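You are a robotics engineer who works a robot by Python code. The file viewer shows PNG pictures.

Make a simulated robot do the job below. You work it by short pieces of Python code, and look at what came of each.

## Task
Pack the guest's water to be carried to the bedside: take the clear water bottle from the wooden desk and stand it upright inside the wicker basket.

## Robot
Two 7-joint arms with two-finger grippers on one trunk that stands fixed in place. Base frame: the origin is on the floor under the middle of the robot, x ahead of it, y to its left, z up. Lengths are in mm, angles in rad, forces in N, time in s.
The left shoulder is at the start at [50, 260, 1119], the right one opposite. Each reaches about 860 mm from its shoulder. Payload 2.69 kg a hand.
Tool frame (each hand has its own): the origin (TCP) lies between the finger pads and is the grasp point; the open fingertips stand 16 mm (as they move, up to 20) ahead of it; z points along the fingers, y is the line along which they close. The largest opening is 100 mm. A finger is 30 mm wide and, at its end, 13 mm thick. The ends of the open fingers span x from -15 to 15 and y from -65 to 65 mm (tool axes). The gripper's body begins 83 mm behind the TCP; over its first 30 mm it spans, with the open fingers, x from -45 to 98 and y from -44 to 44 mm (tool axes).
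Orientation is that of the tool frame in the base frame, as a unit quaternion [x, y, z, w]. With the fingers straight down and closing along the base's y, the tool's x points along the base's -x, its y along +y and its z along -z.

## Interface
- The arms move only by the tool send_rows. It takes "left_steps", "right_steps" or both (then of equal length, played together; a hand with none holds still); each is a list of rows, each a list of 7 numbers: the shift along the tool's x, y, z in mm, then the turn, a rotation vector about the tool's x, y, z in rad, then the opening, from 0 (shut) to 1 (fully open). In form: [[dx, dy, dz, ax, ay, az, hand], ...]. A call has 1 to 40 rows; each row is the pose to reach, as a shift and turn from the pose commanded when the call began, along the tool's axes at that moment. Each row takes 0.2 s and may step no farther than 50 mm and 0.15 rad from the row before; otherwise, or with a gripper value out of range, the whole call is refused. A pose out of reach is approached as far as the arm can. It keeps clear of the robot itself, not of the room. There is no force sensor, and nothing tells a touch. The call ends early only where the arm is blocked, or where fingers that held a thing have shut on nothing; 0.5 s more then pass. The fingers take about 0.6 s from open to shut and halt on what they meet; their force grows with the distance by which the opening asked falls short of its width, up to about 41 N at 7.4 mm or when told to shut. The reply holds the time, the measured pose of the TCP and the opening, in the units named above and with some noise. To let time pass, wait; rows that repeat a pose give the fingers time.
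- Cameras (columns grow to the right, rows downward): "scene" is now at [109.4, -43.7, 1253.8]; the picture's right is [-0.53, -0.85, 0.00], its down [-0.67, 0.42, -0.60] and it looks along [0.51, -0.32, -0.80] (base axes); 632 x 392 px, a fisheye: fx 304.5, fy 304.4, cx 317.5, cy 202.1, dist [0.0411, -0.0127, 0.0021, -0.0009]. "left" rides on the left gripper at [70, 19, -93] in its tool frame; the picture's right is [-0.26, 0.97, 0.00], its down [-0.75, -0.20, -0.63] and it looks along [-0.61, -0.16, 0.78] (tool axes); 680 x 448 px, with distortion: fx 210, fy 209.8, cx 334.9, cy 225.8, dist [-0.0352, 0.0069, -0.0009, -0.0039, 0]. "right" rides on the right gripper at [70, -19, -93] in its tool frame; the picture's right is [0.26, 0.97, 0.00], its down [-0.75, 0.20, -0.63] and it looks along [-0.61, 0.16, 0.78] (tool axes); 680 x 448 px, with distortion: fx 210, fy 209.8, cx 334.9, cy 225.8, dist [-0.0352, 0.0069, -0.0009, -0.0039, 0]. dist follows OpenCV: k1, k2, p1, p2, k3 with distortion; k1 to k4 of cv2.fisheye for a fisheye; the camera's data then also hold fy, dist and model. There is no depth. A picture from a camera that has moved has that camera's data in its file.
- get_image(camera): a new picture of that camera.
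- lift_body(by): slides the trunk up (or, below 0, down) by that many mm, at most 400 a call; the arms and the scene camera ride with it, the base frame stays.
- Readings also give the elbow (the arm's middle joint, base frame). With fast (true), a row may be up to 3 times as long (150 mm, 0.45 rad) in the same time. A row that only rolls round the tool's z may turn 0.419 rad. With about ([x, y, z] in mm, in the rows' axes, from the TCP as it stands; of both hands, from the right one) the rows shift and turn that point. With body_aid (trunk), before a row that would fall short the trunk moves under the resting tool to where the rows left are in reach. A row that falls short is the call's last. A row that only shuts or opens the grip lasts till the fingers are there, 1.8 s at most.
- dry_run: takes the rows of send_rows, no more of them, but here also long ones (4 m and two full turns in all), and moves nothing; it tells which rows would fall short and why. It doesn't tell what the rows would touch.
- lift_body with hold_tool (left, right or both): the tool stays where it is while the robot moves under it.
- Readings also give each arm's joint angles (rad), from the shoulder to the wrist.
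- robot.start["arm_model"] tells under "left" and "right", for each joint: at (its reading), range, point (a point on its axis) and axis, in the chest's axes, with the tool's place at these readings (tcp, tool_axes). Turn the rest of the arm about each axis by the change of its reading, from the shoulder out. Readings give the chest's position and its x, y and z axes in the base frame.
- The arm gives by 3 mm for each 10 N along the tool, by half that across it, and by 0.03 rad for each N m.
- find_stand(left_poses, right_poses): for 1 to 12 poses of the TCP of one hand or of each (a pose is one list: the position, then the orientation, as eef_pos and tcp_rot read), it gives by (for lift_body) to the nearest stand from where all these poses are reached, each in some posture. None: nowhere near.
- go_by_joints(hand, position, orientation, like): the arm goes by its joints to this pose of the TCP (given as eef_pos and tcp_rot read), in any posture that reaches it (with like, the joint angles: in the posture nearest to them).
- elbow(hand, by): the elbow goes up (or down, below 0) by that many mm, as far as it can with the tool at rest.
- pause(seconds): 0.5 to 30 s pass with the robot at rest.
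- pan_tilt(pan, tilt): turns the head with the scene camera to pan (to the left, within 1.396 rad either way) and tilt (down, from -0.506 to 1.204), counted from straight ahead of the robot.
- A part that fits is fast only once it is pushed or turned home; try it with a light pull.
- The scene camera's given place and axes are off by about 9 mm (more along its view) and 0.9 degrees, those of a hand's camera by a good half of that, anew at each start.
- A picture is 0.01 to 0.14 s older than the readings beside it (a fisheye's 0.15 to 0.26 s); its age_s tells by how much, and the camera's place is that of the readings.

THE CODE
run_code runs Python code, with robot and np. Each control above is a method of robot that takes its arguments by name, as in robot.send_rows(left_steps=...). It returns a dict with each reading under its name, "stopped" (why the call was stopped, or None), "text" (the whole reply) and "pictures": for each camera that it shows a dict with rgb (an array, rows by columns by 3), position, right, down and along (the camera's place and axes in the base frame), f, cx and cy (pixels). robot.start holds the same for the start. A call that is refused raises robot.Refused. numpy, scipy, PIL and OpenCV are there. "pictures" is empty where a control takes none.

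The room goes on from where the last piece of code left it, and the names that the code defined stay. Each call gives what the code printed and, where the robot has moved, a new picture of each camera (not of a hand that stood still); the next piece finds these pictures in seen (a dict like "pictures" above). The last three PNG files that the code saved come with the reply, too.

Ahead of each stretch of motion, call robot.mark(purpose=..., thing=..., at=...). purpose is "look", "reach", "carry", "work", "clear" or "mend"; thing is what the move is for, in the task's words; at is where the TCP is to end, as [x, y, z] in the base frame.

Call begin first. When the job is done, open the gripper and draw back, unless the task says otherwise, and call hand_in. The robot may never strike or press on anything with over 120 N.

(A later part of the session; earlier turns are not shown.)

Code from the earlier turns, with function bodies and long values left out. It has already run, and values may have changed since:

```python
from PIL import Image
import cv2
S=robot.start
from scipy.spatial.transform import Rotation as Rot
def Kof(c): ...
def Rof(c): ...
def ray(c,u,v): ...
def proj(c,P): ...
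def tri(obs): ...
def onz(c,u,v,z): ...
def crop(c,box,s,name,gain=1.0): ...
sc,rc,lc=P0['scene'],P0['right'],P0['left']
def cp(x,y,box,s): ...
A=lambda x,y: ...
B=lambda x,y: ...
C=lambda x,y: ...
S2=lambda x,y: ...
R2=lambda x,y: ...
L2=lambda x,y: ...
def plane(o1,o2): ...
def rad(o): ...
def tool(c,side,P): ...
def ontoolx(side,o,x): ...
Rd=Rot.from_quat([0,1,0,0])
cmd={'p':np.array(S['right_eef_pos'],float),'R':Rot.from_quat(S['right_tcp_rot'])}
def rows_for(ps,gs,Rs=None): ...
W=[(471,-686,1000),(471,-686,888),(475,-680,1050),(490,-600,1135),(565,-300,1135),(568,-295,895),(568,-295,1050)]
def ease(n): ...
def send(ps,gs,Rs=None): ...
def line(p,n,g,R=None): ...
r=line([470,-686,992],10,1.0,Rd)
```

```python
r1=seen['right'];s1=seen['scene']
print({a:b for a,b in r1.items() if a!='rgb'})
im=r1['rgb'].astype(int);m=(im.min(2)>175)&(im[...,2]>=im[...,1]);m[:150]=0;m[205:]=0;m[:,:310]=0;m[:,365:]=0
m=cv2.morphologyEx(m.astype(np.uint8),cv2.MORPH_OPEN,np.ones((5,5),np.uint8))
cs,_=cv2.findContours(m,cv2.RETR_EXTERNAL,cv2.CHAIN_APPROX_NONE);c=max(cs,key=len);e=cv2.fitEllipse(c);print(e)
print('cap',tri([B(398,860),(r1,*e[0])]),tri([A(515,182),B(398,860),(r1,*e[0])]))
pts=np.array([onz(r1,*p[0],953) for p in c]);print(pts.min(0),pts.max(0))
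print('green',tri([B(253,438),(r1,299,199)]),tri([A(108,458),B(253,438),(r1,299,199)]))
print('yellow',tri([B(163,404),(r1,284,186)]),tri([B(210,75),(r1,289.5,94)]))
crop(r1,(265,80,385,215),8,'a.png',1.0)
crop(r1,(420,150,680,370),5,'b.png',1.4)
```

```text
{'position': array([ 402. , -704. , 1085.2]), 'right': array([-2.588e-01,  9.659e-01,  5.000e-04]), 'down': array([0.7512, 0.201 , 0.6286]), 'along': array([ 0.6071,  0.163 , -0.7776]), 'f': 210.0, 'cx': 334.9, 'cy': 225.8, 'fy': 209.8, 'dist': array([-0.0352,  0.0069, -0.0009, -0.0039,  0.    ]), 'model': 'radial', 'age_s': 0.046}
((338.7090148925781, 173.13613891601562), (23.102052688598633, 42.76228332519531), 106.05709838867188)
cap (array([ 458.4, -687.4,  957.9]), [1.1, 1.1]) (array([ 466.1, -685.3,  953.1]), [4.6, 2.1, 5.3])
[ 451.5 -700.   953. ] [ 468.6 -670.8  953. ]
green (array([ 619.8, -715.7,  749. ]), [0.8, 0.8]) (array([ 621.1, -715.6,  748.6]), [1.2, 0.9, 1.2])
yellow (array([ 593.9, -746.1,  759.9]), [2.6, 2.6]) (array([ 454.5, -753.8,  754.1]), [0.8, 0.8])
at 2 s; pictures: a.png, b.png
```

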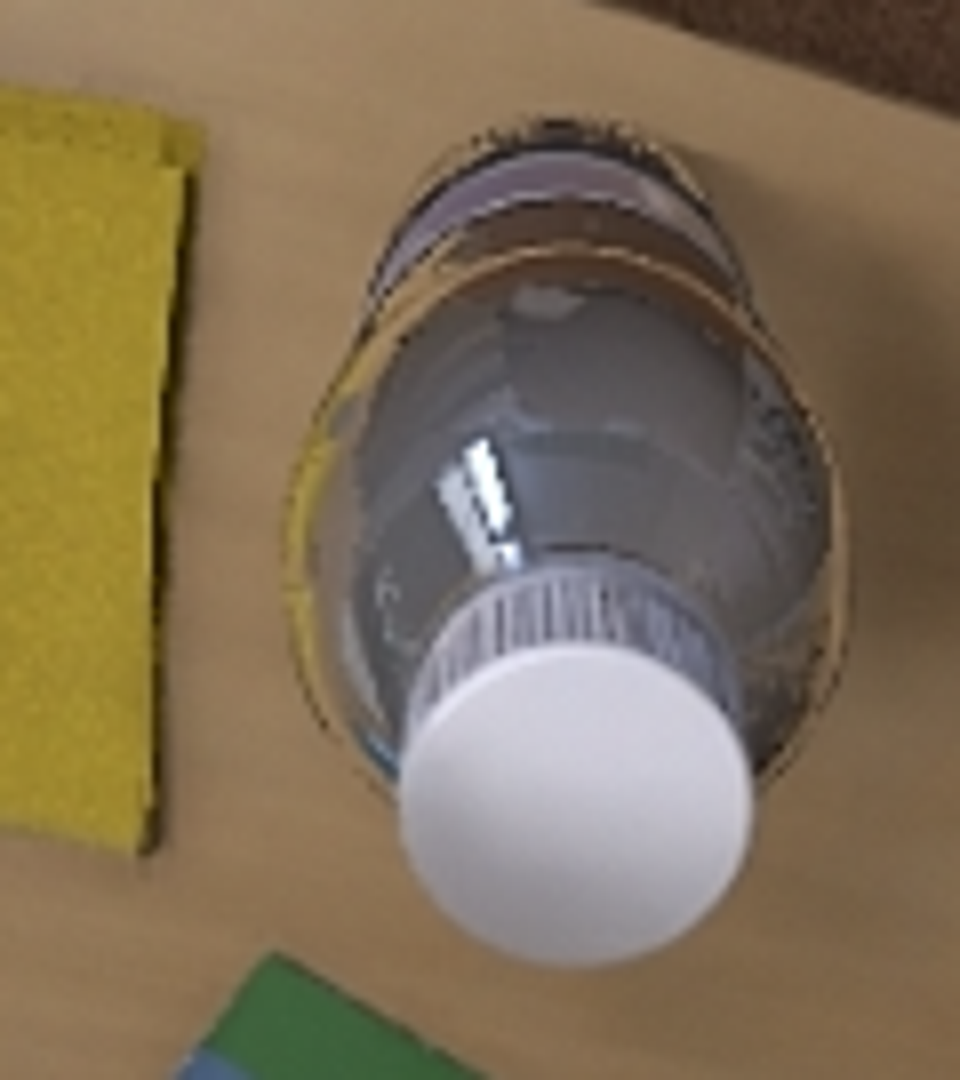

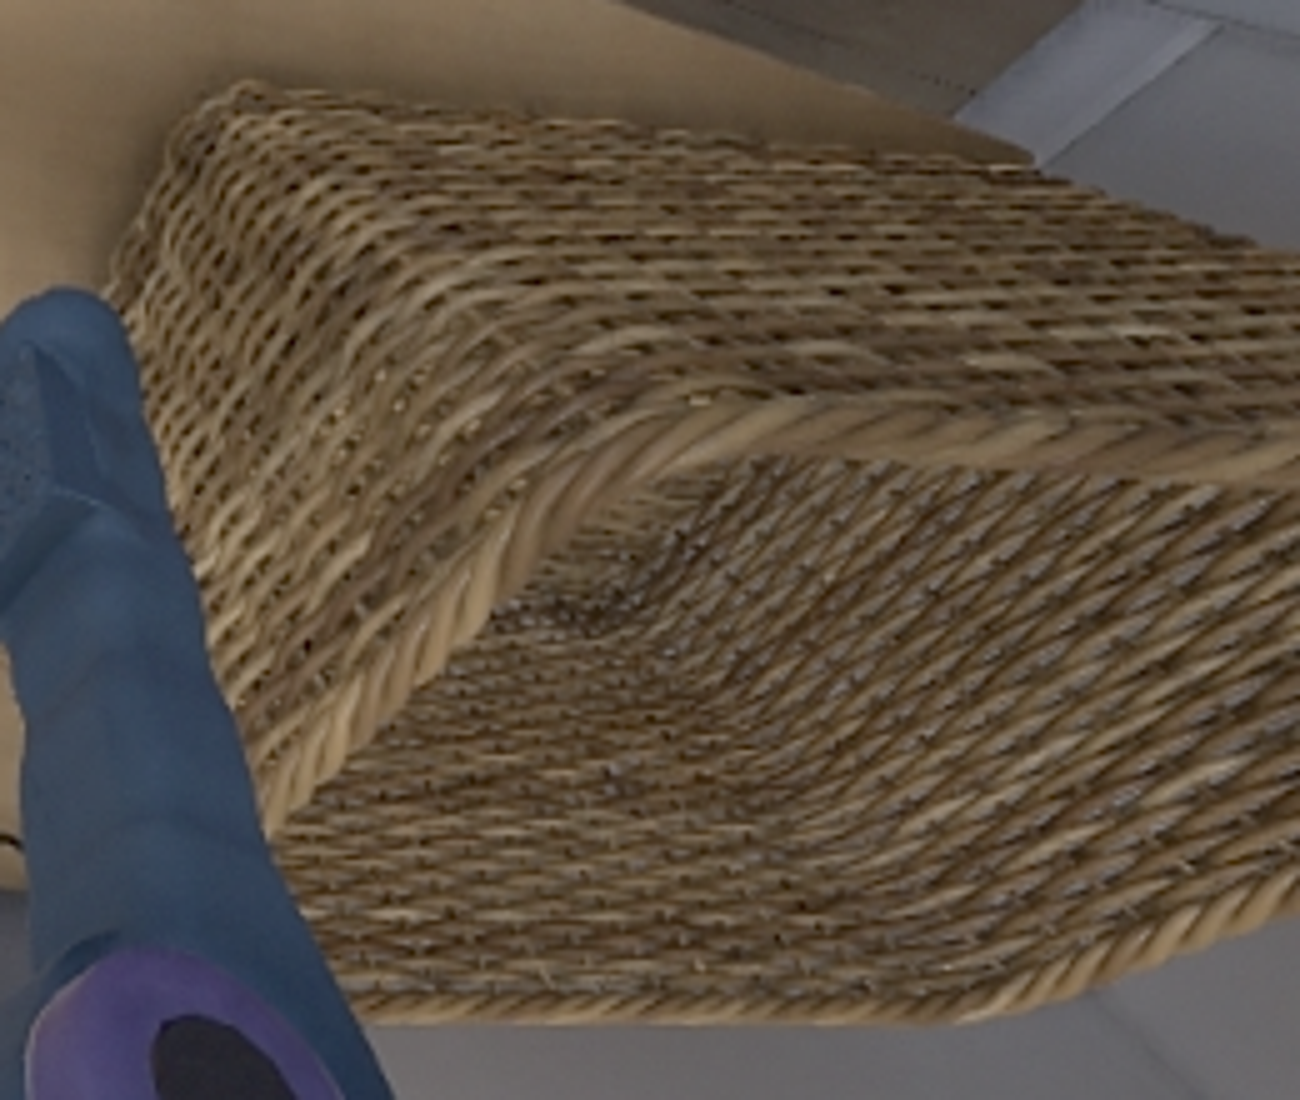

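```python
D=lambda x,y:(r1,*cp(x,y,(265,80),8))
edge=[(400,815),(752,805),(578,643),(575,967),(450,692),(702,690),(450,922),(702,920)]
def circ(P):
    P=np.array(P)[:,:2];a=np.linalg.lstsq(np.c_[2*P,np.ones(len(P))],(P**2).sum(1),rcond=None)[0];return a[:2].round(1),round(np.sqrt(a[2]+a[:2]@a[:2]),1)
for z in (950,953,956): print(z,circ([onz(*D(*p),z) for p in edge]))
cc=circ([onz(*D(*p),953) for p in edge])[0];uv=proj(r1,[*cc,953])[0]
print(tri([B(398,860),(r1,*uv)]),tri([A(515,182),B(398,860),(r1,*uv)]))
body=[(282,560),(853,580),(575,240),(330,735),(805,740),(330,390),(800,390)]
for z in (880,890,900): print(z,circ([onz(*D(*p),z) for p in body]))
E=lambda x,y:(r1,*cp(x,y,(420,150),5))
print('basket base near right',onz(*E(245,85),749),onz(*C(1003,625),749))
print('rim near right',tri([E(640,450),C(1100,280)]))
print('rim far left',tri([E(960,1010),L2(750,655)]))
print('floor far left',onz(*E(640,600),757), 'floor far right',onz(*C(690,400),757))
F=lambda x,y:(lc,*cp(x,y,(0,90),3))
print('floor edges L', onz(*F(480,380),757),onz(*F(610,485),757),onz(*F(780,520),757),onz(*F(950,480),757), onz(*C(470,985),749))
```

```text
950 (array([ 468.3, -684.9]), np.float64(15.7))
953 (array([ 466.9, -685.3]), np.float64(15.4))
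956 (array([ 465.4, -685.8]), np.float64(15.0))
(array([ 466.4, -686.2,  954.3]), [0.8, 0.8]) (array([ 469.3, -685.5,  952.8]), [2.0, 0.9, 2.1])
880 (array([ 472.6, -684.2]), np.float64(36.1))
890 (array([ 469.1, -685.1]), np.float64(34.3))
900 (array([ 465.7, -686.1]), np.float64(32.5))
basket base near right [ 480.  -446.1  749. ] [ 488.7 -464.2  749. ]
rim near right (array([ 477.7, -472.4,  945.1]), [2.0, 2.0])
rim far left (array([673.8, -84.7, 945.8]), [1.9, 1.9])
floor far left [657.  -72.3 757. ] floor far right [ 720.4 -428.5  757. ]
floor edges L [ 514.4 -461.3  757. ] [ 622.2 -440.1  757. ] [ 690.7 -333.5  757. ] [ 682.1 -189.4  757. ] [ 439.  -147.4  749. ]
at 2 s; pictures: none, as the robot has not moved
```

```python
cmd['p']=np.array([471.7,-686.2,991.5])
robot.mark(purpose='reach',thing='clear water bottle',at=[467.5,-685.5,887])
r=line([467.5,-685.5,887],6,1.0)
```

```text
clock: 3.9
left_eef_pos: [438.5, -81.3, 995.8]
left_tcp_rot: [-0.001, 1.0, 0.0, 0.0]
left_width: 99.9
left_joint angles: [1.834, -0.024, -1.637, 1.401, -1.299, 1.546, -1.728]
left_elbow: [366.5, 231.3, 1203.9]
right_eef_pos: [466.0, -685.0, 886.3]
right_tcp_rot: [-0.001, 1.0, 0.001, 0.0]
right_width: 99.9
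right_joint angles: [1.634, 0.339, 1.777, 0.953, 1.389, 1.422, 1.868]
right_elbow: [357.3, -386.6, 1139.7]
right joints allow a turn about the tool's z of: [1.047, -5.236]
trunk travel left (down, up): [-177.0, 145.0]
chest position: [0.8, 0.2, 1119.8]
chest axes: [[1.0, 0.0, 0.0], [0.0, 1.0, 0.0001], [0.0, -0.0001, 1.0]]
head pan, tilt: [-0.562, 0.922]
at 4 s; pictures: scene, right
```

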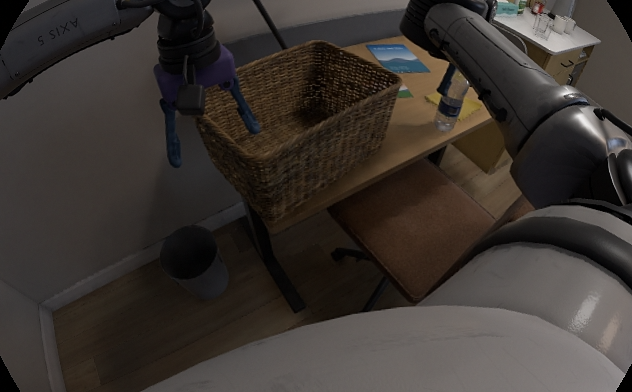

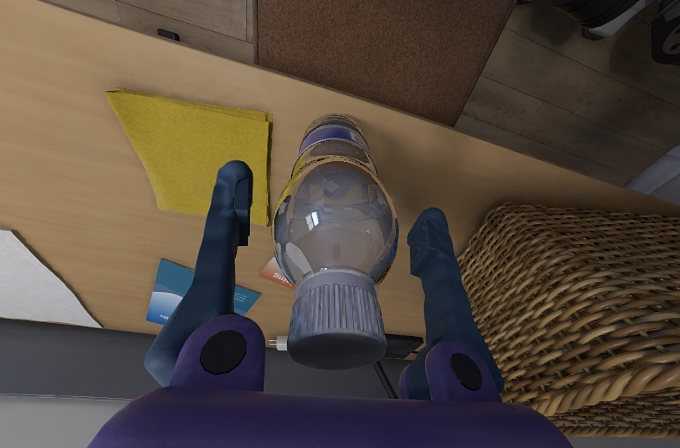

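```python
r2=seen['right'];s2=seen['scene']
e2=[(287.5,347),(386,347),(337,333),(337,369.5)]
for z in (952,954,956): print(z,circ([onz(r2,*p,z) for p in e2]))
c2=circ([onz(r2,*p,954) for p in e2])[0]
print(tri([(r1,*uv),(r2,*proj(r2,[*c2,954])[0])]))
c3=tri([(r1,*uv),(r2,*proj(r2,[*c2,954])[0])])[0]
if np.linalg.norm(c3[:2]-[467,-685.3])<4:
    r=send([cmd['p']]*4,[0.8,0.66,0.5,0.5])
```

```text
952 (array([ 472.1, -683.5]), np.float64(16.4))
954 (array([ 466.6, -684.9]), np.float64(15.3))
956 (array([ 461.2, -686.5]), np.float64(14.0))
(array([ 466.3, -685.2,  954.1]), [0.2, 0.2])
clock: 5.8
left_eef_pos: [438.5, -81.2, 995.8]
left_tcp_rot: [-0.001, 1.0, 0.0, 0.0]
left_width: 99.9
left_joint angles: [1.834, -0.024, -1.637, 1.401, -1.299, 1.546, -1.728]
left_elbow: [366.5, 231.3, 1203.9]
right_eef_pos: [466.2, -685.3, 886.7]
right_tcp_rot: [-0.001, 1.0, 0.001, 0.001]
right_width: 57.8
right_joint angles: [1.635, 0.34, 1.777, 0.951, 1.389, 1.422, 1.868]
right_elbow: [353.9, -388.8, 1136.9]
right joints allow a turn about the tool's z of: [1.047, -5.236]
trunk travel left (down, up): [-177.0, 145.0]
chest position: [0.8, 0.2, 1119.8]
chest axes: [[1.0, 0.0, 0.0], [0.0, 1.0, 0.0001], [0.0, -0.0001, 1.0]]
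head pan, tilt: [-0.562, 0.922]
at 6 s; pictures: scene, right
```

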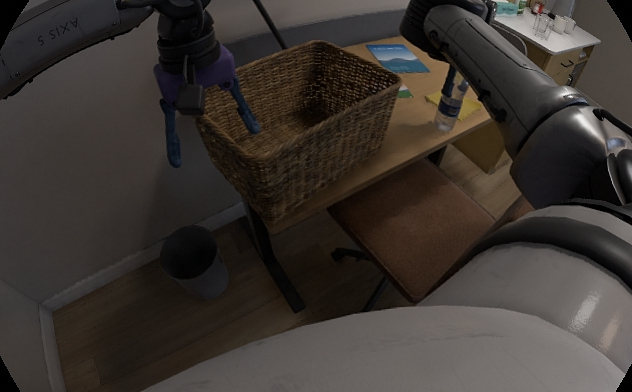

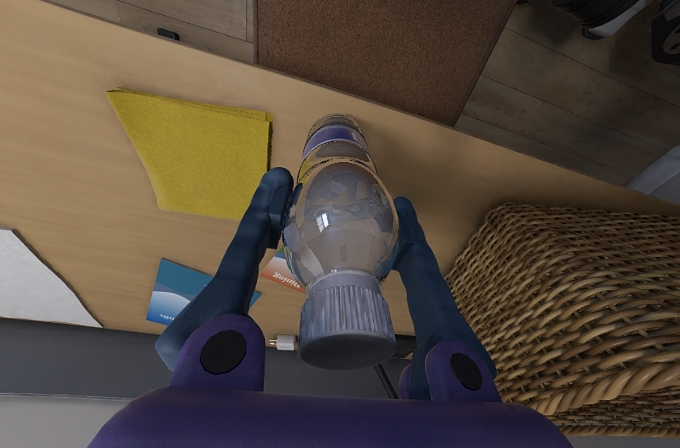

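```python
from scipy.interpolate import BSpline
def curve(ctrl,n):
    ctrl=np.array(ctrl,float);k=3;m=len(ctrl)
    t=np.r_[[0]*k,np.linspace(0,1,m-k+1),[1]*k];P=BSpline(t,ctrl,k)(np.linspace(0,1,600))
    s=np.r_[0,np.cumsum(np.linalg.norm(np.diff(P,axis=0),axis=1))]
    return [np.array([np.interp(e*s[-1],s,P[:,i]) for i in range(3)]) for e in ease(n)]
p0=cmd['p']
ps=curve([p0,p0+[0,0,110],[472,-670,1135],[515,-500,1145],[568,-305,1150],[570,-295,1085]],22)
print(np.array(ps).round(), np.linalg.norm(np.diff([p0]+ps,axis=0),axis=1).max())
d=robot.dry_run(right_steps=rows_for(ps,[0.45]*len(ps)));print(d['text'])
if 'every row is in reach' in d['text']:
    robot.mark(purpose='carry',thing='clear water bottle',at=[570,-295,895])
    r=send(ps,[0.45]*len(ps))
```

```text
[[ 468. -685.  891.]
 [ 468. -685.  901.]
 [ 468. -685.  919.]
 [ 468. -685.  941.]
 [ 468. -683.  969.]
 [ 469. -681. 1000.]
 [ 470. -675. 1035.]
 [ 473. -664. 1071.]
 [ 479. -643. 1105.]
 [ 487. -609. 1127.]
 [ 497. -570. 1138.]
 [ 508. -529. 1142.]
 [ 519. -489. 1144.]
 [ 529. -450. 1146.]
 [ 539. -414. 1145.]
 [ 548. -380. 1143.]
 [ 556. -350. 1137.]
 [ 562. -325. 1127.]
 [ 567. -308. 1113.]
 [ 569. -299. 1099.]
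 [ 570. -296. 1089.]
 [ 570. -295. 1085.]] 42.242341570557386
every row is in reach
clock: 11.6
left_eef_pos: [438.8, -81.3, 995.7]
left_tcp_rot: [-0.001, 1.0, 0.0, 0.0]
left_width: 99.9
left_joint angles: [1.834, -0.024, -1.637, 1.401, -1.299, 1.546, -1.728]
left_elbow: [366.5, 231.3, 1203.9]
right_eef_pos: [571.1, -295.6, 1084.4]
right_tcp_rot: [-0.001, 1.0, 0.001, 0.0]
right_width: 57.8
right_joint angles: [2.354, -0.353, 2.457, 1.264, 0.703, 1.393, 2.653]
right_elbow: [283.8, -157.0, 1329.7]
right joints allow a turn about the tool's z of: [0.0, -5.585]
trunk travel left (down, up): [-177.0, 145.0]
chest position: [1.2, 0.1, 1119.7]
chest axes: [[1.0, 0.0, -0.0005], [0.0, 1.0, 0.0003], [0.0005, -0.0003, 1.0]]
head pan, tilt: [-0.562, 0.922]
at 12 s; pictures: scene, right
```

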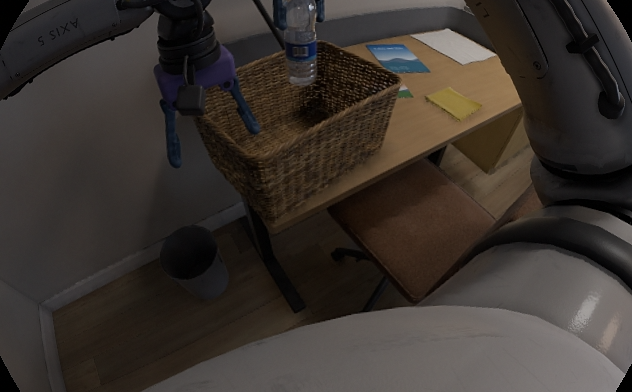

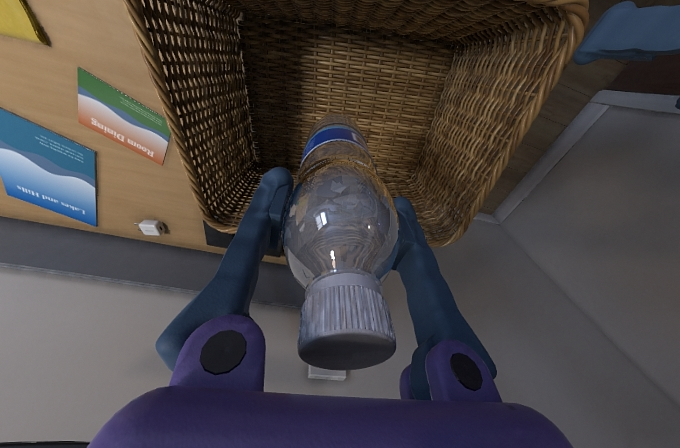

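```python
r3=seen['right'];s3=seen['scene']
l3=robot.get_image(camera='left')['pictures']['left']
def ortho(c,z,xs,ys):
    X,Y=np.meshgrid(xs,ys,indexing='ij');uv=proj(c,np.c_[X.ravel(),Y.ravel(),np.full(X.size,z)]).reshape(*X.shape,2).astype(np.float32)
    return cv2.remap(c['rgb'],uv[...,0],uv[...,1],cv2.INTER_CUBIC)
xs=np.arange(760,400,-0.6);ys=np.arange(-60,-500,-0.6)
o=np.hstack([ortho(r3,757,xs,ys),ortho(l3,757,xs,ys)]);o=((o/255.)**0.65*255).astype(np.uint8).copy()
for k in (0,len(ys)): cv2.circle(o,(int((295-60)/.6)+k,int((760-570)/.6)),int(31/.6),(255,0,0),1)
Image.fromarray(o).save('a.png');crop(l3,(0,0,680,448),2,'b.png',1.3)
print(robot.dry_run(right_steps=rows_for([(570,-295,1000),(570,-295,925),(570,-295,888)],[.45]*3))['text'])
```

```text
every row is in reach
at 12 s; pictures: scene, a.png, b.png
```

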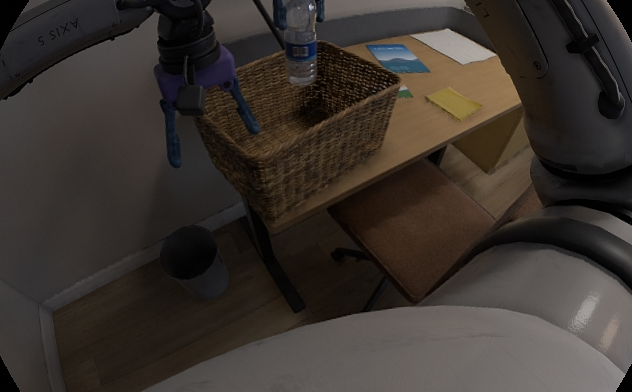

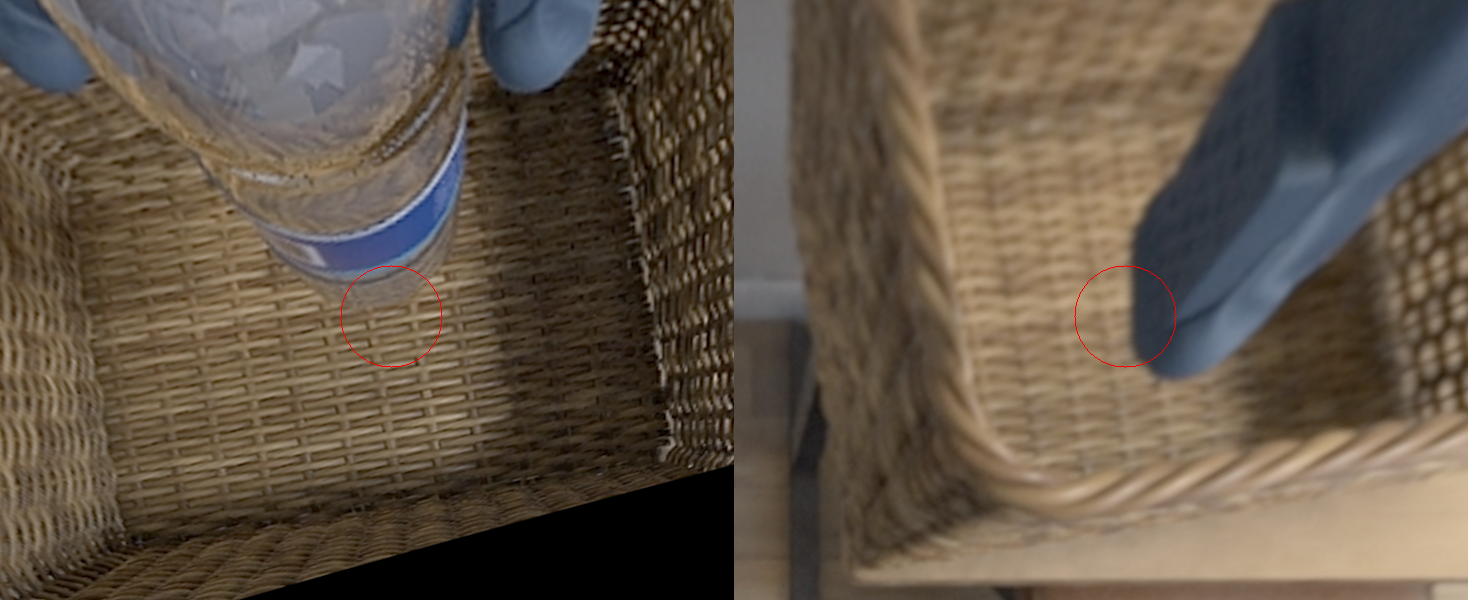

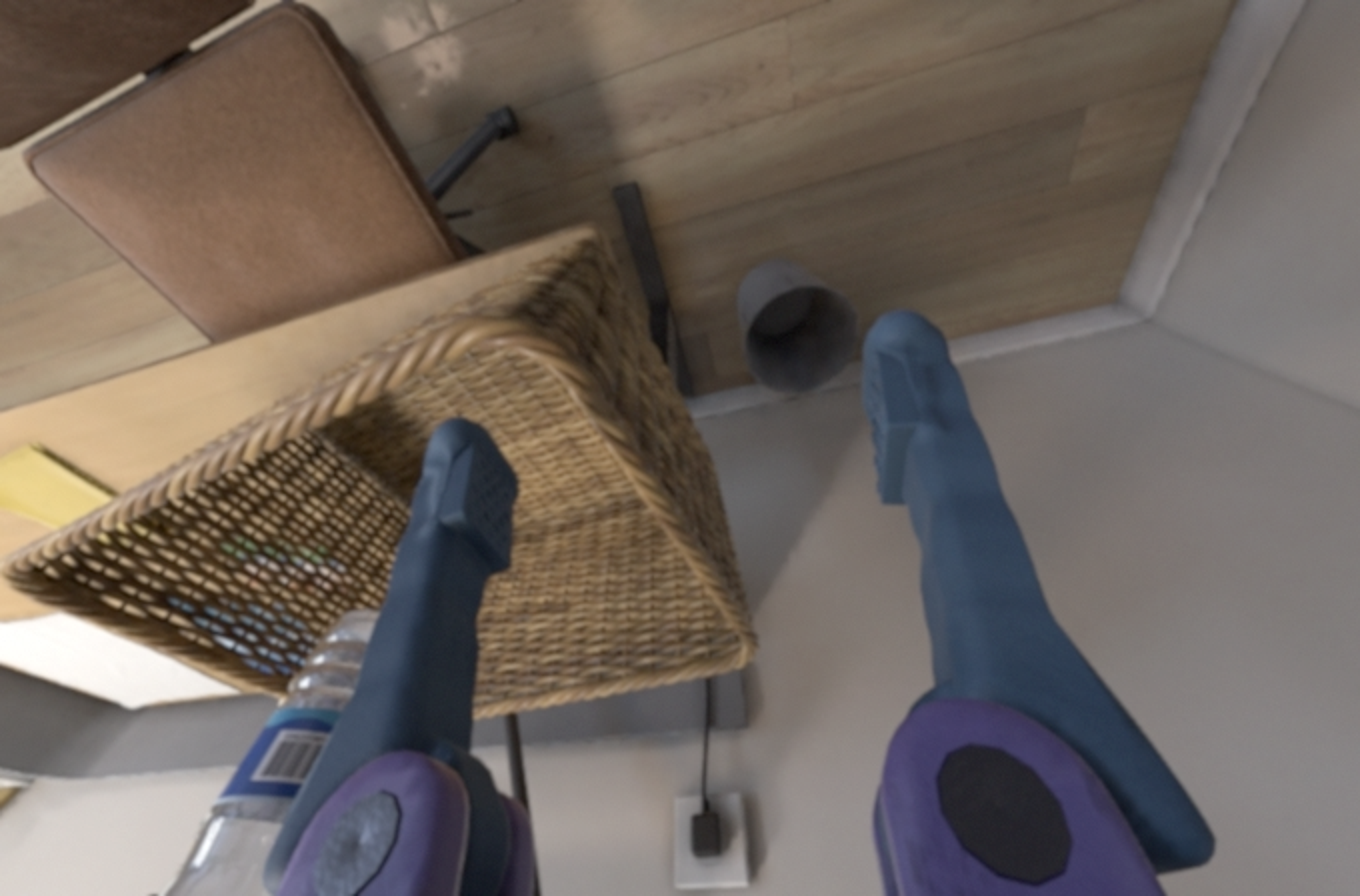

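```python
robot.mark(purpose='carry',thing='clear water bottle',at=[570,-295,893])
r=line([570,-295,918],8,0.45)
```

```text
clock: 13.6
left_eef_pos: [438.9, -81.3, 995.6]
left_tcp_rot: [-0.001, 1.0, 0.0, 0.0]
left_width: 99.9
left_joint angles: [1.834, -0.024, -1.637, 1.401, -1.299, 1.546, -1.728]
left_elbow: [366.5, 231.3, 1203.9]
right_eef_pos: [570.3, -296.6, 916.7]
right_tcp_rot: [-0.001, 1.0, 0.001, 0.0]
right_width: 57.8
right_joint angles: [2.14, -0.342, 2.564, 1.408, 0.798, 1.028, 2.581]
right_elbow: [324.6, -159.7, 1276.3]
right joints allow a turn about the tool's z of: [0.349, -5.585]
trunk travel left (down, up): [-177.0, 145.0]
chest position: [1.2, 0.1, 1119.7]
chest axes: [[1.0, 0.0, -0.0005], [0.0, 1.0, 0.0002], [0.0005, -0.0002, 1.0]]
head pan, tilt: [-0.562, 0.922]
at 14 s; pictures: scene, right
```

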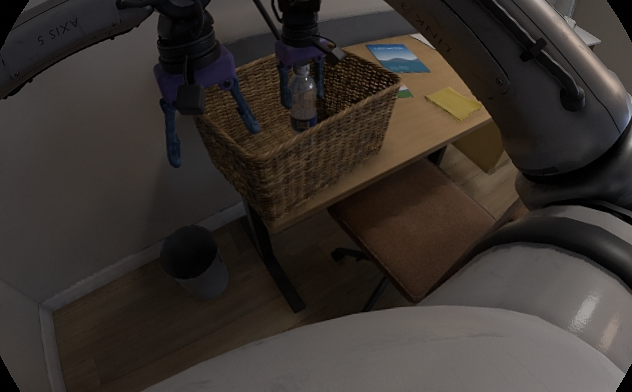

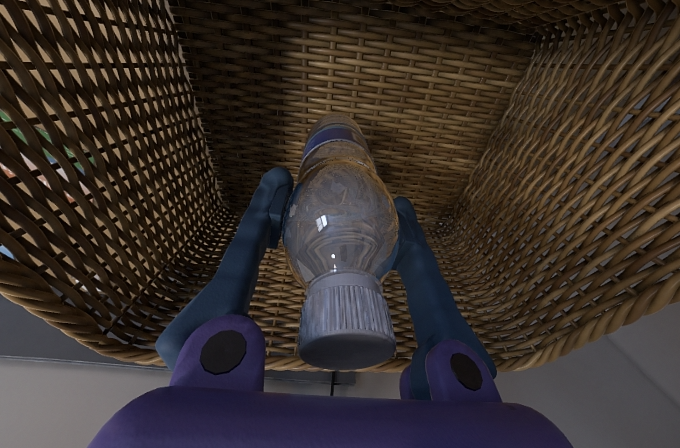

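```python
r4=seen['right']
def hp(im):
    g=cv2.cvtColor(im,cv2.COLOR_RGB2GRAY).astype(np.float32);return cv2.GaussianBlur(g,(0,0),1.5)-cv2.GaussianBlur(g,(0,0),12)
def sweep(ca,cb,x0,x1,y0,y1,zs,m=8):
    res=[]
    xs=np.arange(x0,x1,.5);ys=np.arange(y0,y1,.5)
    for z in zs:
        a=hp(ortho(ca,z,xs,ys));b=hp(ortho(cb,z,xs,ys))
        t=cv2.matchTemplate(a,b[m:-m,m:-m],cv2.TM_CCOEFF_NORMED);_,v,_,l=cv2.minMaxLoc(t)
        res.append((round(v,3),float(z),(l[1]-m)/2,(l[0]-m)/2,round(float(t[m,m]),3)))
    return max(res),max(res,key=lambda q:q[4])
zs=np.arange(738,780,1.)
print('floor all',sweep(r3,r4,480,550,-430,-150,zs))
print('floor left',sweep(r3,r4,470,620,-235,-140,zs))
print('floor mid',sweep(r3,r4,480,550,-350,-230,zs))
print('floor right',sweep(r3,r4,500,590,-440,-350,zs))
print('desk leaflet',sweep(r1,r3,600,780,-750,-570,zs))
print('desk leaflet',sweep(r1,r2,400,560,-930,-730,zs))
print('green corner',tri([(r1,299,199),(r3,78,66)]),tri([(r1,358,234),(r3,170,121)]))
```

```text
floor all ((0.921, 753.0, 1.0, -1.0, 0.584), (0.816, 739.0, 1.0, -2.0, 0.654))
floor left ((0.852, 754.0, 1.0, -1.0, 0.587), (0.813, 749.0, 1.0, -2.5, 0.638))
floor mid ((0.938, 754.0, 1.0, -1.0, 0.577), (0.845, 738.0, 1.0, -1.5, 0.684))
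floor right ((0.794, 759.0, 1.5, -2.0, 0.511), (0.731, 740.0, 0.5, 0.0, 0.698))
desk leaflet ((0.761, 761.0, -3.0, -3.5, 0.455), (0.744, 757.0, -1.5, 0.0, 0.661))
desk leaflet ((0.661, 740.0, 1.5, 1.0, 0.554), (0.659, 742.0, 1.5, 1.0, 0.557))
green corner (array([ 615. , -714.6,  756.3]), [0.1, 0.1]) (array([ 665.6, -584.2,  759.7]), [0.6, 0.6])
at 14 s; pictures: none, as the robot has not moved
```

```python
from scipy.optimize import least_squares
cams=[rc,r1,r2,r3,r4]
def matches(i,j,z,pts,h=22,m=14,thr=.8):
    out=[]
    for x,y in pts:
        xs=np.arange(x-h-m/2,x+h+m/2,.5);ys=np.arange(y-h-m/2,y+h+m/2,.5)
        a=hp(ortho(cams[i],z,xs,ys));b=hp(ortho(cams[j],z,xs,ys))
        t=cv2.matchTemplate(a,b[m:-m,m:-m],cv2.TM_CCOEFF_NORMED);_,v,_,l=cv2.minMaxLoc(t)
        if v>thr and 0<l[0]<2*m and 0<l[1]<2*m:
            sp=lambda a,b,c:.5*(a-c)/(a-2*b+c)
            dx=(l[1]+sp(*t[l[1]-1:l[1]+2,l[0]])-m)/2;dy=(l[0]+sp(*t[l[1],l[0]-1:l[0]+2])-m)/2
            out.append((i,j,proj(cams[i],[x+dx,y+dy,z])[0],proj(cams[j],[x,y,z])[0],v,(x,y,round(dx,1),round(dy,1))))
    return out
xs=np.arange(960,400,-1.);ys=np.arange(-480,-1150,-1.)
Image.fromarray(np.vstack([np.hstack([ortho(rc,749,xs,ys),ortho(r1,749,xs,ys)]),np.hstack([ortho(r2,749,xs,ys),ortho(r3,749,xs,ys)])])).save('a.png')
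for c in cams: print(c['position'],c['along'],c['right'])
```

```text
[ 137.9 -750.  1102.3] [ 0.6078  0.162  -0.7774] [-2.588e-01  9.659e-01 -9.000e-04]
[ 402.  -704.  1085.2] [ 0.6071  0.163  -0.7776] [-2.588e-01  9.659e-01  5.000e-04]
[ 396.9 -704.4  979.4] [ 0.6065  0.1639 -0.778 ] [-0.2595  0.9658  0.0012]
[ 500.9 -314.9 1177.8] [ 0.6089  0.1636 -0.7763] [-2.586e-01  9.660e-01  7.000e-04]
[ 501.2 -315.9 1010. ] [ 0.6086  0.1639 -0.7763] [-0.2589  0.966   0.001 ]
at 14 s; pictures: a.png
```

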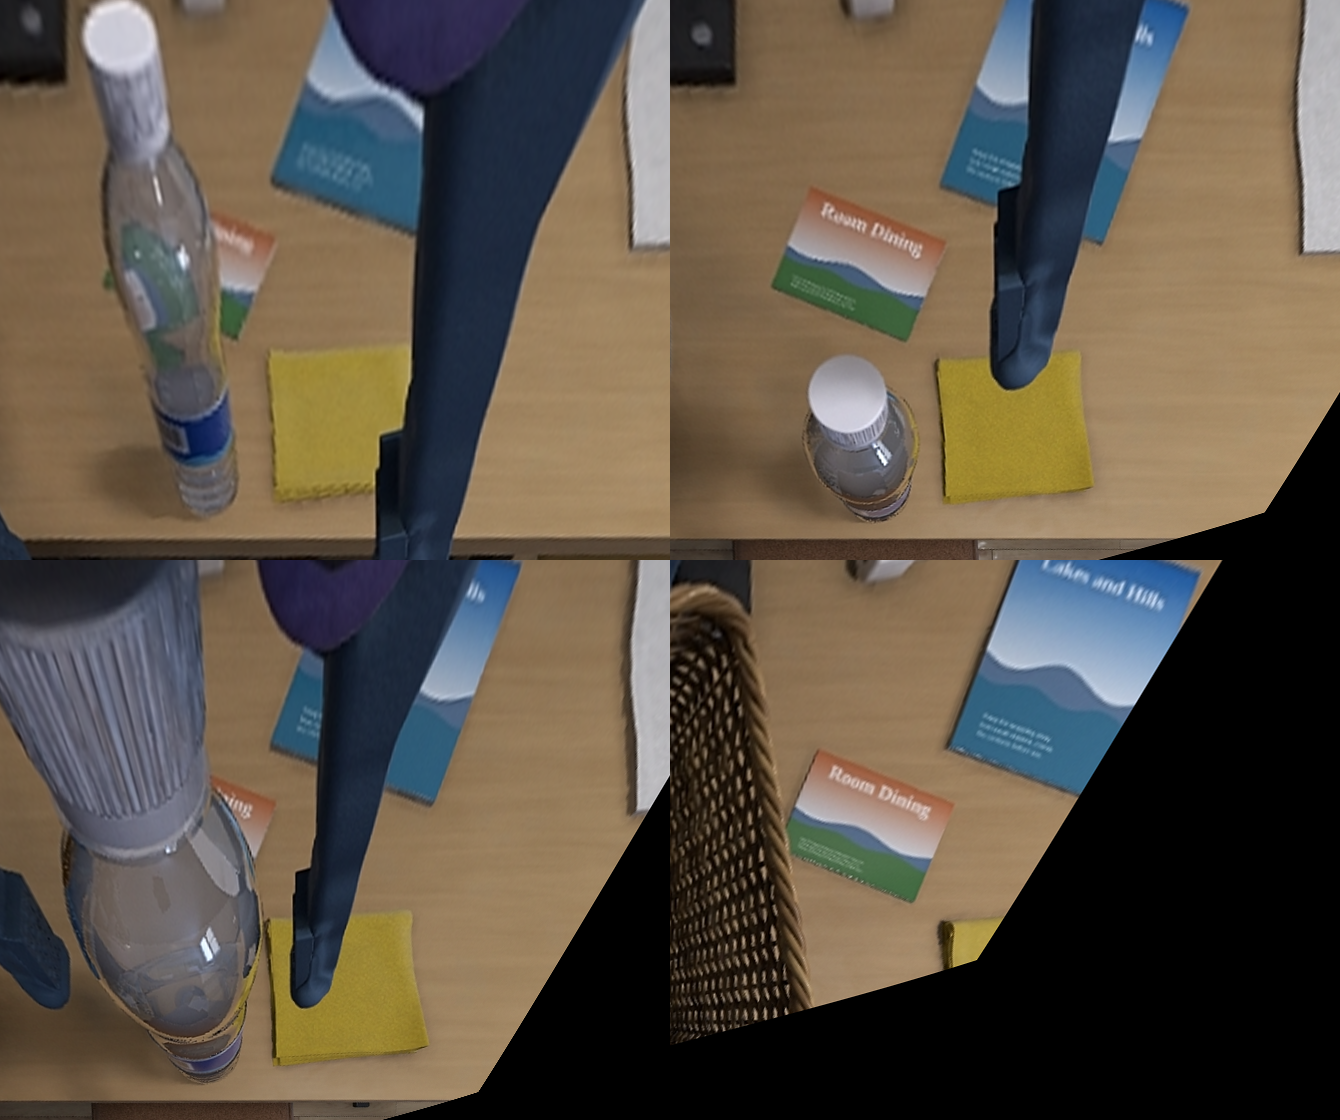

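```python
def O(i,x,y):
    x-=670*(i%2);y-=560*(i//2);return (i,proj(cams[i],[960-y,-480-x,749])[0])
tr={'leaf1':[O(0,236,340),O(1,907,341),O(3,915,903)],
'leaf2':[O(0,277,237),O(1,946,241),O(2,276,801),O(3,955,803)],
'leaf3':[O(0,104,286),O(1,771,289)],
'leaf4':[O(1,810,187),O(3,818,749)],
'blue1':[O(0,272,183),O(1,941,187),O(2,271,747),O(3,949,748)],
'blue2':[O(1,1103,243),O(2,433,803)],
'blue3':[O(1,1188,5),O(2,520,564),O(3,1200,570)],
'yel1':[O(1,1094,487),O(2,428,1046)],
'pap':[O(0,632,247),O(1,1302,252),O(2,634,813)]}
for k,mm in enumerate(matches(3,4,755,[(x,y) for x in (495,535) for y in (-160,-200,-240,-280,-320,-360,-400)]+[(575,-160),(575,-200),(615,-160),(615,-190),(575,-400),(615,-400),(650,-400)])):
    tr[f'fl{mm[5]}']=[(3,mm[2]),(4,mm[3])]
for k,mm in enumerate(matches(1,3,756,[(715,-660),(700,-700),(665,-650),(790,-800)])):
    tr[f'lf{mm[5]}']=[(1,mm[2]),(3,mm[3])]
names=list(tr);X0=np.array([tri([(cams[i],*u) for i,u in tr[n]])[0] for n in names])
def mk(p):
    cs=[]
    for i,c in enumerate(cams):
        q=p[4+6*i:10+6*i];R=Rof(c)@Rot.from_rotvec(p[:3]*.006+q[3:]*.0012).as_matrix()
        cs.append(dict(c,position=c['position']+q[:3]*.7,right=R[:,0],down=R[:,1],along=R[:,2],f=c['f']*(1+.002*p[3]),fy=c['fy']*(1+.002*p[3])))
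    return cs
def res(p):
    cs=mk(p);X=p[34:].reshape(-1,3)
    return np.r_[p[:34],np.concatenate([(proj(cs[i],X[k])[0]-u)/(.25 if n[:2] in('fl','lf') else .6) for k,n in enumerate(names) for i,u in tr[n]])]
sol=least_squares(res,np.r_[np.zeros(34),X0.ravel()]);print(sol.cost,sol.x[:4])
for n,X in zip(names,sol.x[34:].reshape(-1,3)): print(n,X.round(1))
```

```text
4.381935654202316 [ 0.12353605  0.87529331  0.39144546 -0.10477751]
leaf1 [ 613.9 -714.9  753.9]
leaf2 [ 711.9 -753.5  754.1]
leaf3 [ 665.  -582.1  754.4]
leaf4 [ 765.3 -619.7  754.1]
blue1 [ 766.5 -748.7  752.8]
blue2 [ 711.  -907.7  752.3]
blue3 [ 937.  -987.6  755.8]
yel1 [ 468.4 -892.   765.4]
pap [  699.1 -1100.6   753.9]
fl(495, -160, np.float32(1.1), np.float32(-0.6)) [ 494.5 -157.9  754.9]
fl(495, -200, np.float32(1.1), np.float32(-0.5)) [ 494.5 -197.8  754. ]
fl(495, -240, np.float32(1.1), np.float32(-0.7)) [ 494.6 -238.1  754.1]
fl(495, -280, np.float32(1.2), np.float32(-0.8)) [ 494.7 -278.5  755. ]
fl(495, -320, np.float32(1.1), np.float32(-0.8)) [ 494.8 -318.5  756.7]
fl(495, -360, np.float32(1.2), np.float32(-0.8)) [ 494.9 -358.2  757. ]
fl(535, -160, np.float32(1.2), np.float32(-0.8)) [ 534.5 -158.4  755.7]
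fl(535, -200, np.float32(1.1), np.float32(-0.7)) [ 534.6 -198.2  755.1]
fl(535, -240, np.float32(1.1), np.float32(-0.9)) [ 534.5 -238.7  756.2]
fl(535, -280, np.float32(1.1), np.float32(-0.8)) [ 534.7 -278.5  755.1]
fl(535, -320, np.float32(1.1), np.float32(-0.8)) [ 534.7 -318.5  755.2]
fl(535, -360, np.float32(1.0), np.float32(-0.7)) [ 534.4 -358.   757.7]
fl(575, -160, np.float32(1.1), np.float32(-1.2)) [ 574.1 -159.3  757.1]
fl(575, -200, np.float32(1.1), np.float32(-1.2)) [ 574.1 -199.3  757.4]
lf(715, -660, np.float32(-0.8), np.float32(1.2)) [ 713.9 -656.9  754. ]
lf(700, -700, np.float32(-0.7), np.float32(1.2)) [ 699.1 -697.   753.7]
lf(665, -650, np.float32(-0.9), np.float32(0.4)) [ 664.2 -647.6  753.4]
lf(790, -800, np.float32(0.6), np.float32(4.0)) [ 787.4 -793.7  755.7]
at 14 s; pictures: none, as the robot has not moved
```

```python
robot.mark(purpose='carry',thing='clear water bottle',at=[570,-295,890.5])
r=line([570,-295,890.5],5,0.45)
cs=[robot.get_image(camera='right')['pictures']['right'] for _ in range(3)]
print([c['position'] for c in cs])
r5=cs[-1]
for c,n in ((r4,'a.png'),(r5,'b.png')): crop(c,(250,90,430,390),3,n,1.5)
```

```text
clock: 14.9
left_eef_pos: [437.6, -81.0, 997.8]
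left_tcp_rot: [-0.001, 1.0, 0.0, 0.0]
left_width: 99.9
left_joint angles: [1.834, -0.024, -1.637, 1.401, -1.299, 1.545, -1.728]
left_elbow: [366.5, 231.3, 1203.9]
right_eef_pos: [569.7, -296.9, 894.4]
right_tcp_rot: [-0.001, 1.0, 0.002, 0.001]
right_width: 57.8
right_joint angles: [2.096, -0.339, 2.567, 1.405, 0.822, 0.99, 2.567]
right_elbow: [331.3, -159.3, 1263.3]
right joints allow a turn about the tool's z of: [0.349, -5.585]
trunk travel left (down, up): [-177.0, 145.0]
chest position: [-0.4, 0.7, 1119.7]
chest axes: [[1.0, 0.0, 0.0008], [0.0, 1.0, -0.0003], [-0.0008, 0.0003, 1.0]]
head pan, tilt: [-0.562, 0.922]
[array([ 500.6, -315.4,  986.5]), array([ 500.6, -315.4,  986.5]), array([ 500.6, -315.4,  986.5])]
at 15 s; pictures: scene, right, a.png, b.png
```

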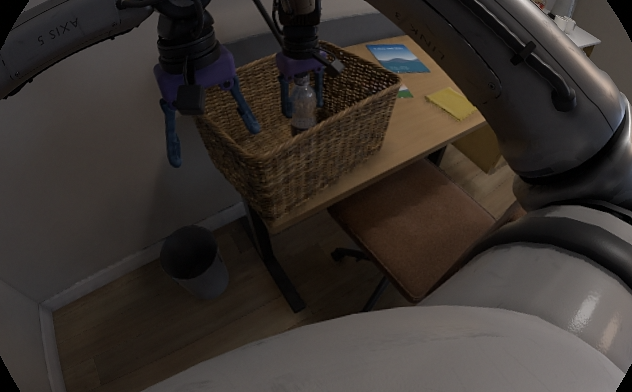

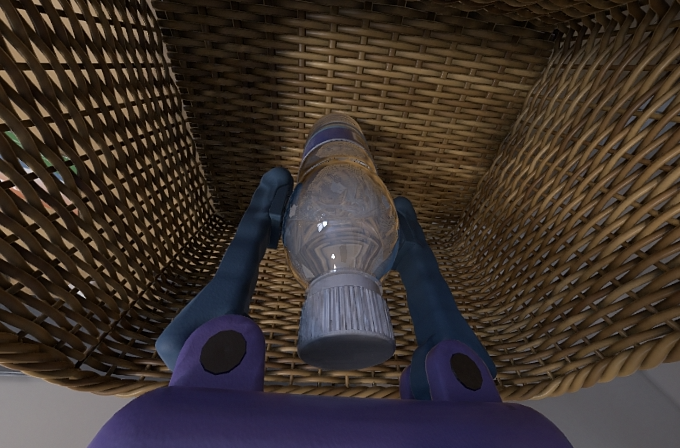

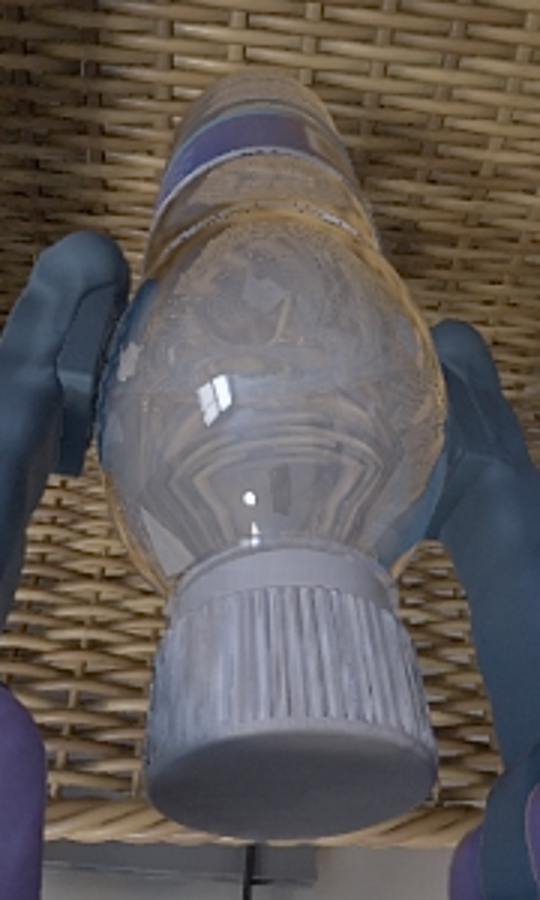

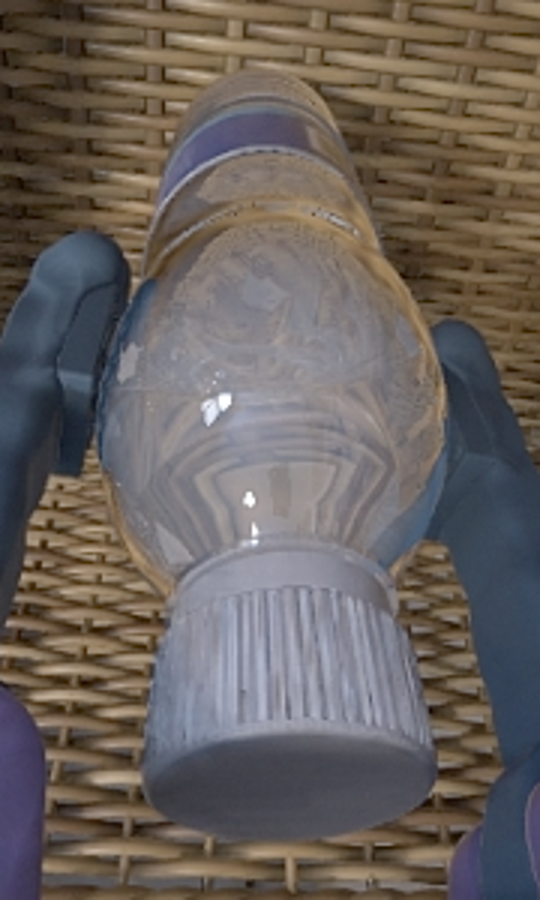

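```python
robot.mark(purpose='clear',thing='clear water bottle',at=[570,-295,890.5])
r=send([cmd['p']]*4,[0.56,0.66,0.83,1.0])
```

```text
clock: 16.2
left_eef_pos: [437.2, -81.2, 996.5]
left_tcp_rot: [-0.001, 1.0, 0.0, 0.0]
left_width: 99.9
left_joint angles: [1.834, -0.024, -1.637, 1.4, -1.299, 1.546, -1.728]
left_elbow: [366.5, 231.3, 1203.9]
right_eef_pos: [569.9, -295.3, 886.6]
right_tcp_rot: [-0.001, 1.0, -0.002, -0.001]
right_width: 99.5
right_joint angles: [2.086, -0.344, 2.567, 1.405, 0.822, 0.981, 2.571]
right_elbow: [330.4, -157.5, 1259.0]
right joints allow a turn about the tool's z of: [0.349, -5.585]
trunk travel left (down, up): [-177.0, 145.0]
chest position: [-1.0, 0.1, 1119.9]
chest axes: [[1.0, 0.0, 0.0], [0.0, 1.0, 0.0], [0.0, 0.0, 1.0]]
head pan, tilt: [-0.562, 0.922]
at 16 s; pictures: scene, right
```

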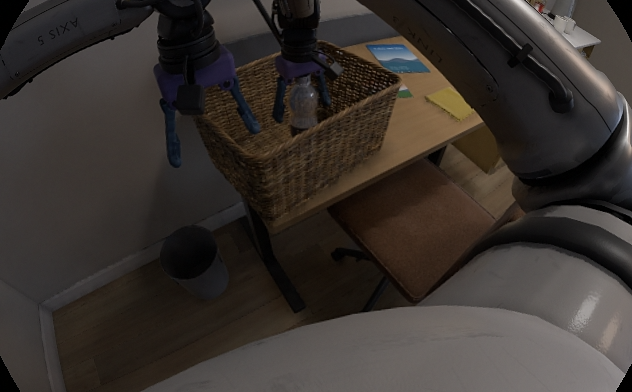

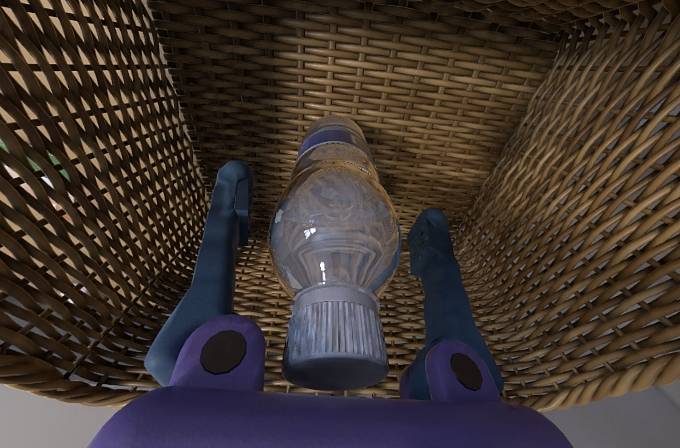

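```python
robot.mark(purpose='clear',thing='clear water bottle',at=[570,-295,1080])
r=line([570,-295,1080],8,1.0)
```

```text
clock: 18.2
left_eef_pos: [437.1, -81.2, 996.5]
left_tcp_rot: [-0.001, 1.0, 0.0, 0.0]
left_width: 99.9
left_joint angles: [1.834, -0.024, -1.637, 1.401, -1.299, 1.546, -1.728]
left_elbow: [366.5, 231.3, 1203.9]
right_eef_pos: [569.8, -294.2, 1079.7]
right_tcp_rot: [-0.001, 1.0, -0.003, -0.001]
right_width: 99.5
right_joint angles: [2.344, -0.365, 2.445, 1.276, 0.717, 1.389, 2.642]
right_elbow: [281.9, -153.7, 1327.0]
right joints allow a turn about the tool's z of: [0.0, -5.585]
trunk travel left (down, up): [-177.0, 145.0]
chest position: [-1.0, 0.1, 1120.1]
chest axes: [[1.0, 0.0, 0.0001], [0.0, 1.0, 0.0], [-0.0001, 0.0, 1.0]]
head pan, tilt: [-0.562, 0.922]
at 18 s; pictures: scene, right
```

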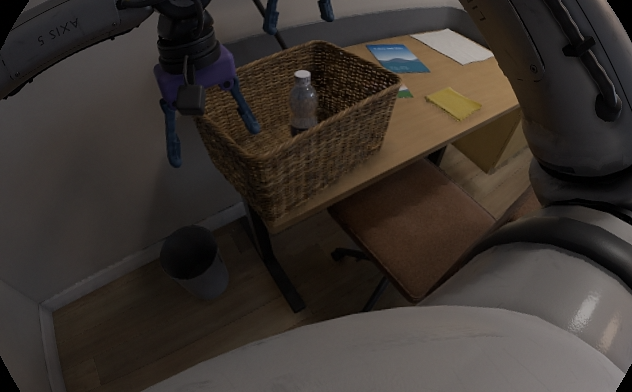

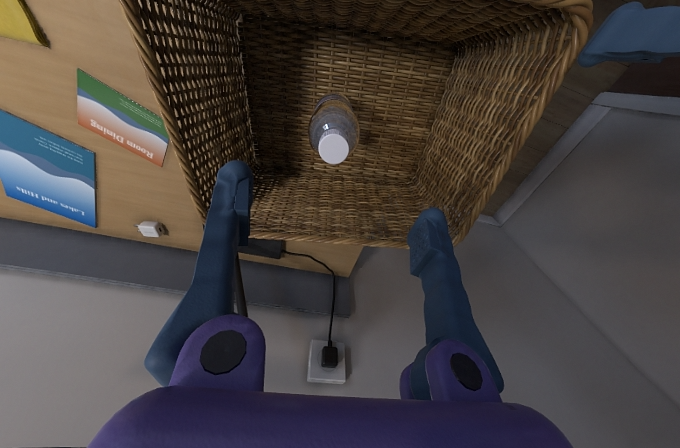

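```python
r6=robot.get_image(camera='right')['pictures']['right'];s6=robot.get_image(camera='scene')['pictures']['scene'];l6=robot.get_image(camera='left')['pictures']['left']
print('cap',tri([(r6,333.3,148.5),(s6,302,73.5)]))
Image.fromarray(np.hstack([sc['rgb'],s6['rgb']])).save('a.png');Image.fromarray(np.hstack([lc['rgb'],l6['rgb']])).save('b.png');crop(r6,(270,70,400,190),6,'c.png',1.3)
```

```text
cap (array([ 566.2, -297.9,  967.2]), [0.9, 0.9])
at 18 s; pictures: a.png, b.png, c.png
```

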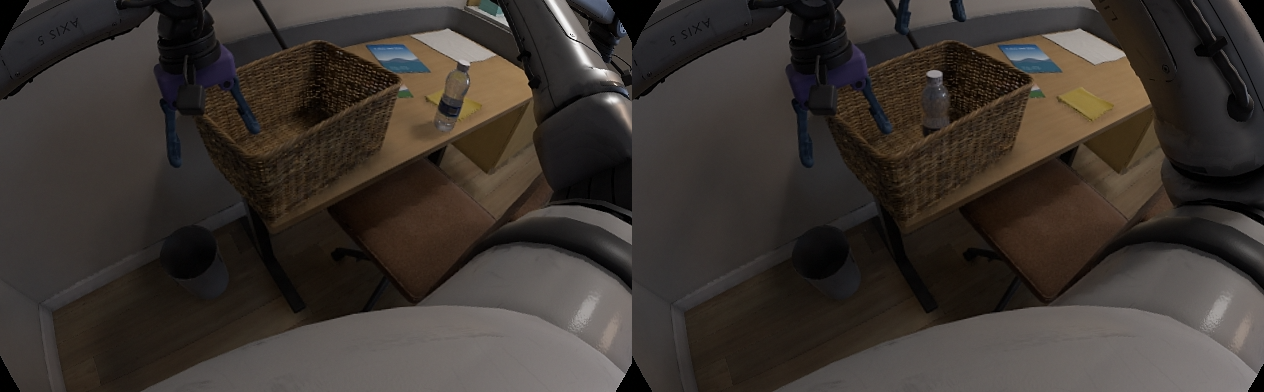

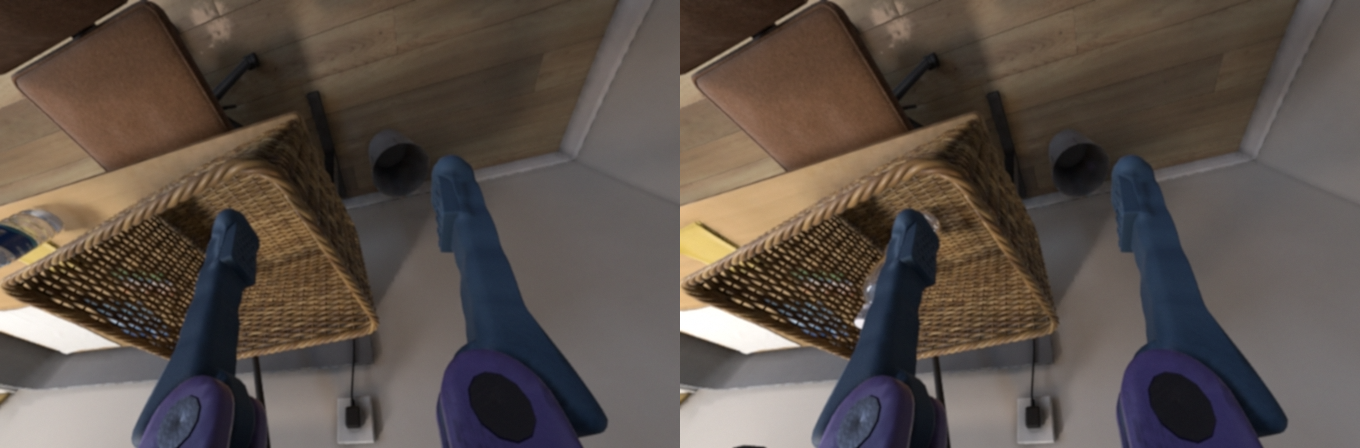

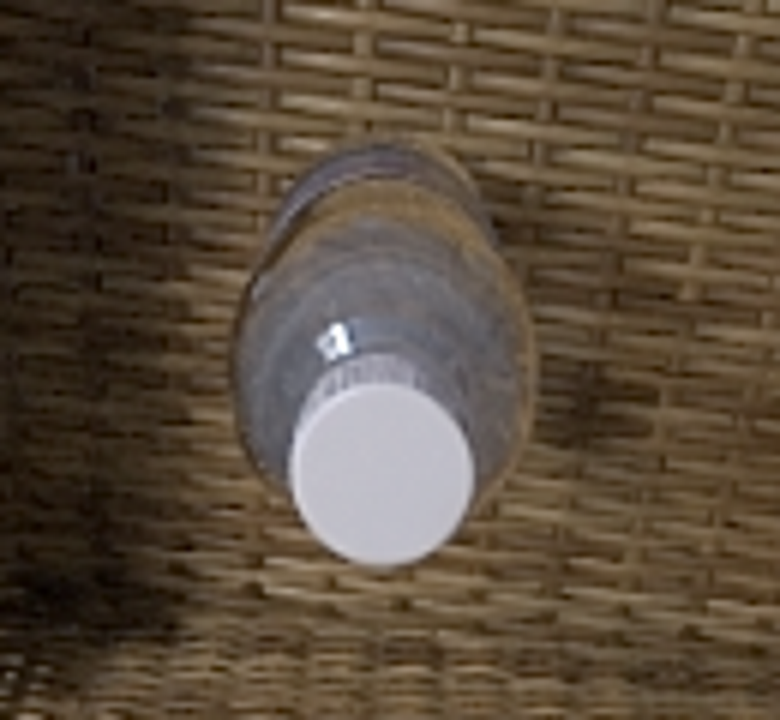

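Request:
hand_in()

```text
Handed in.
```

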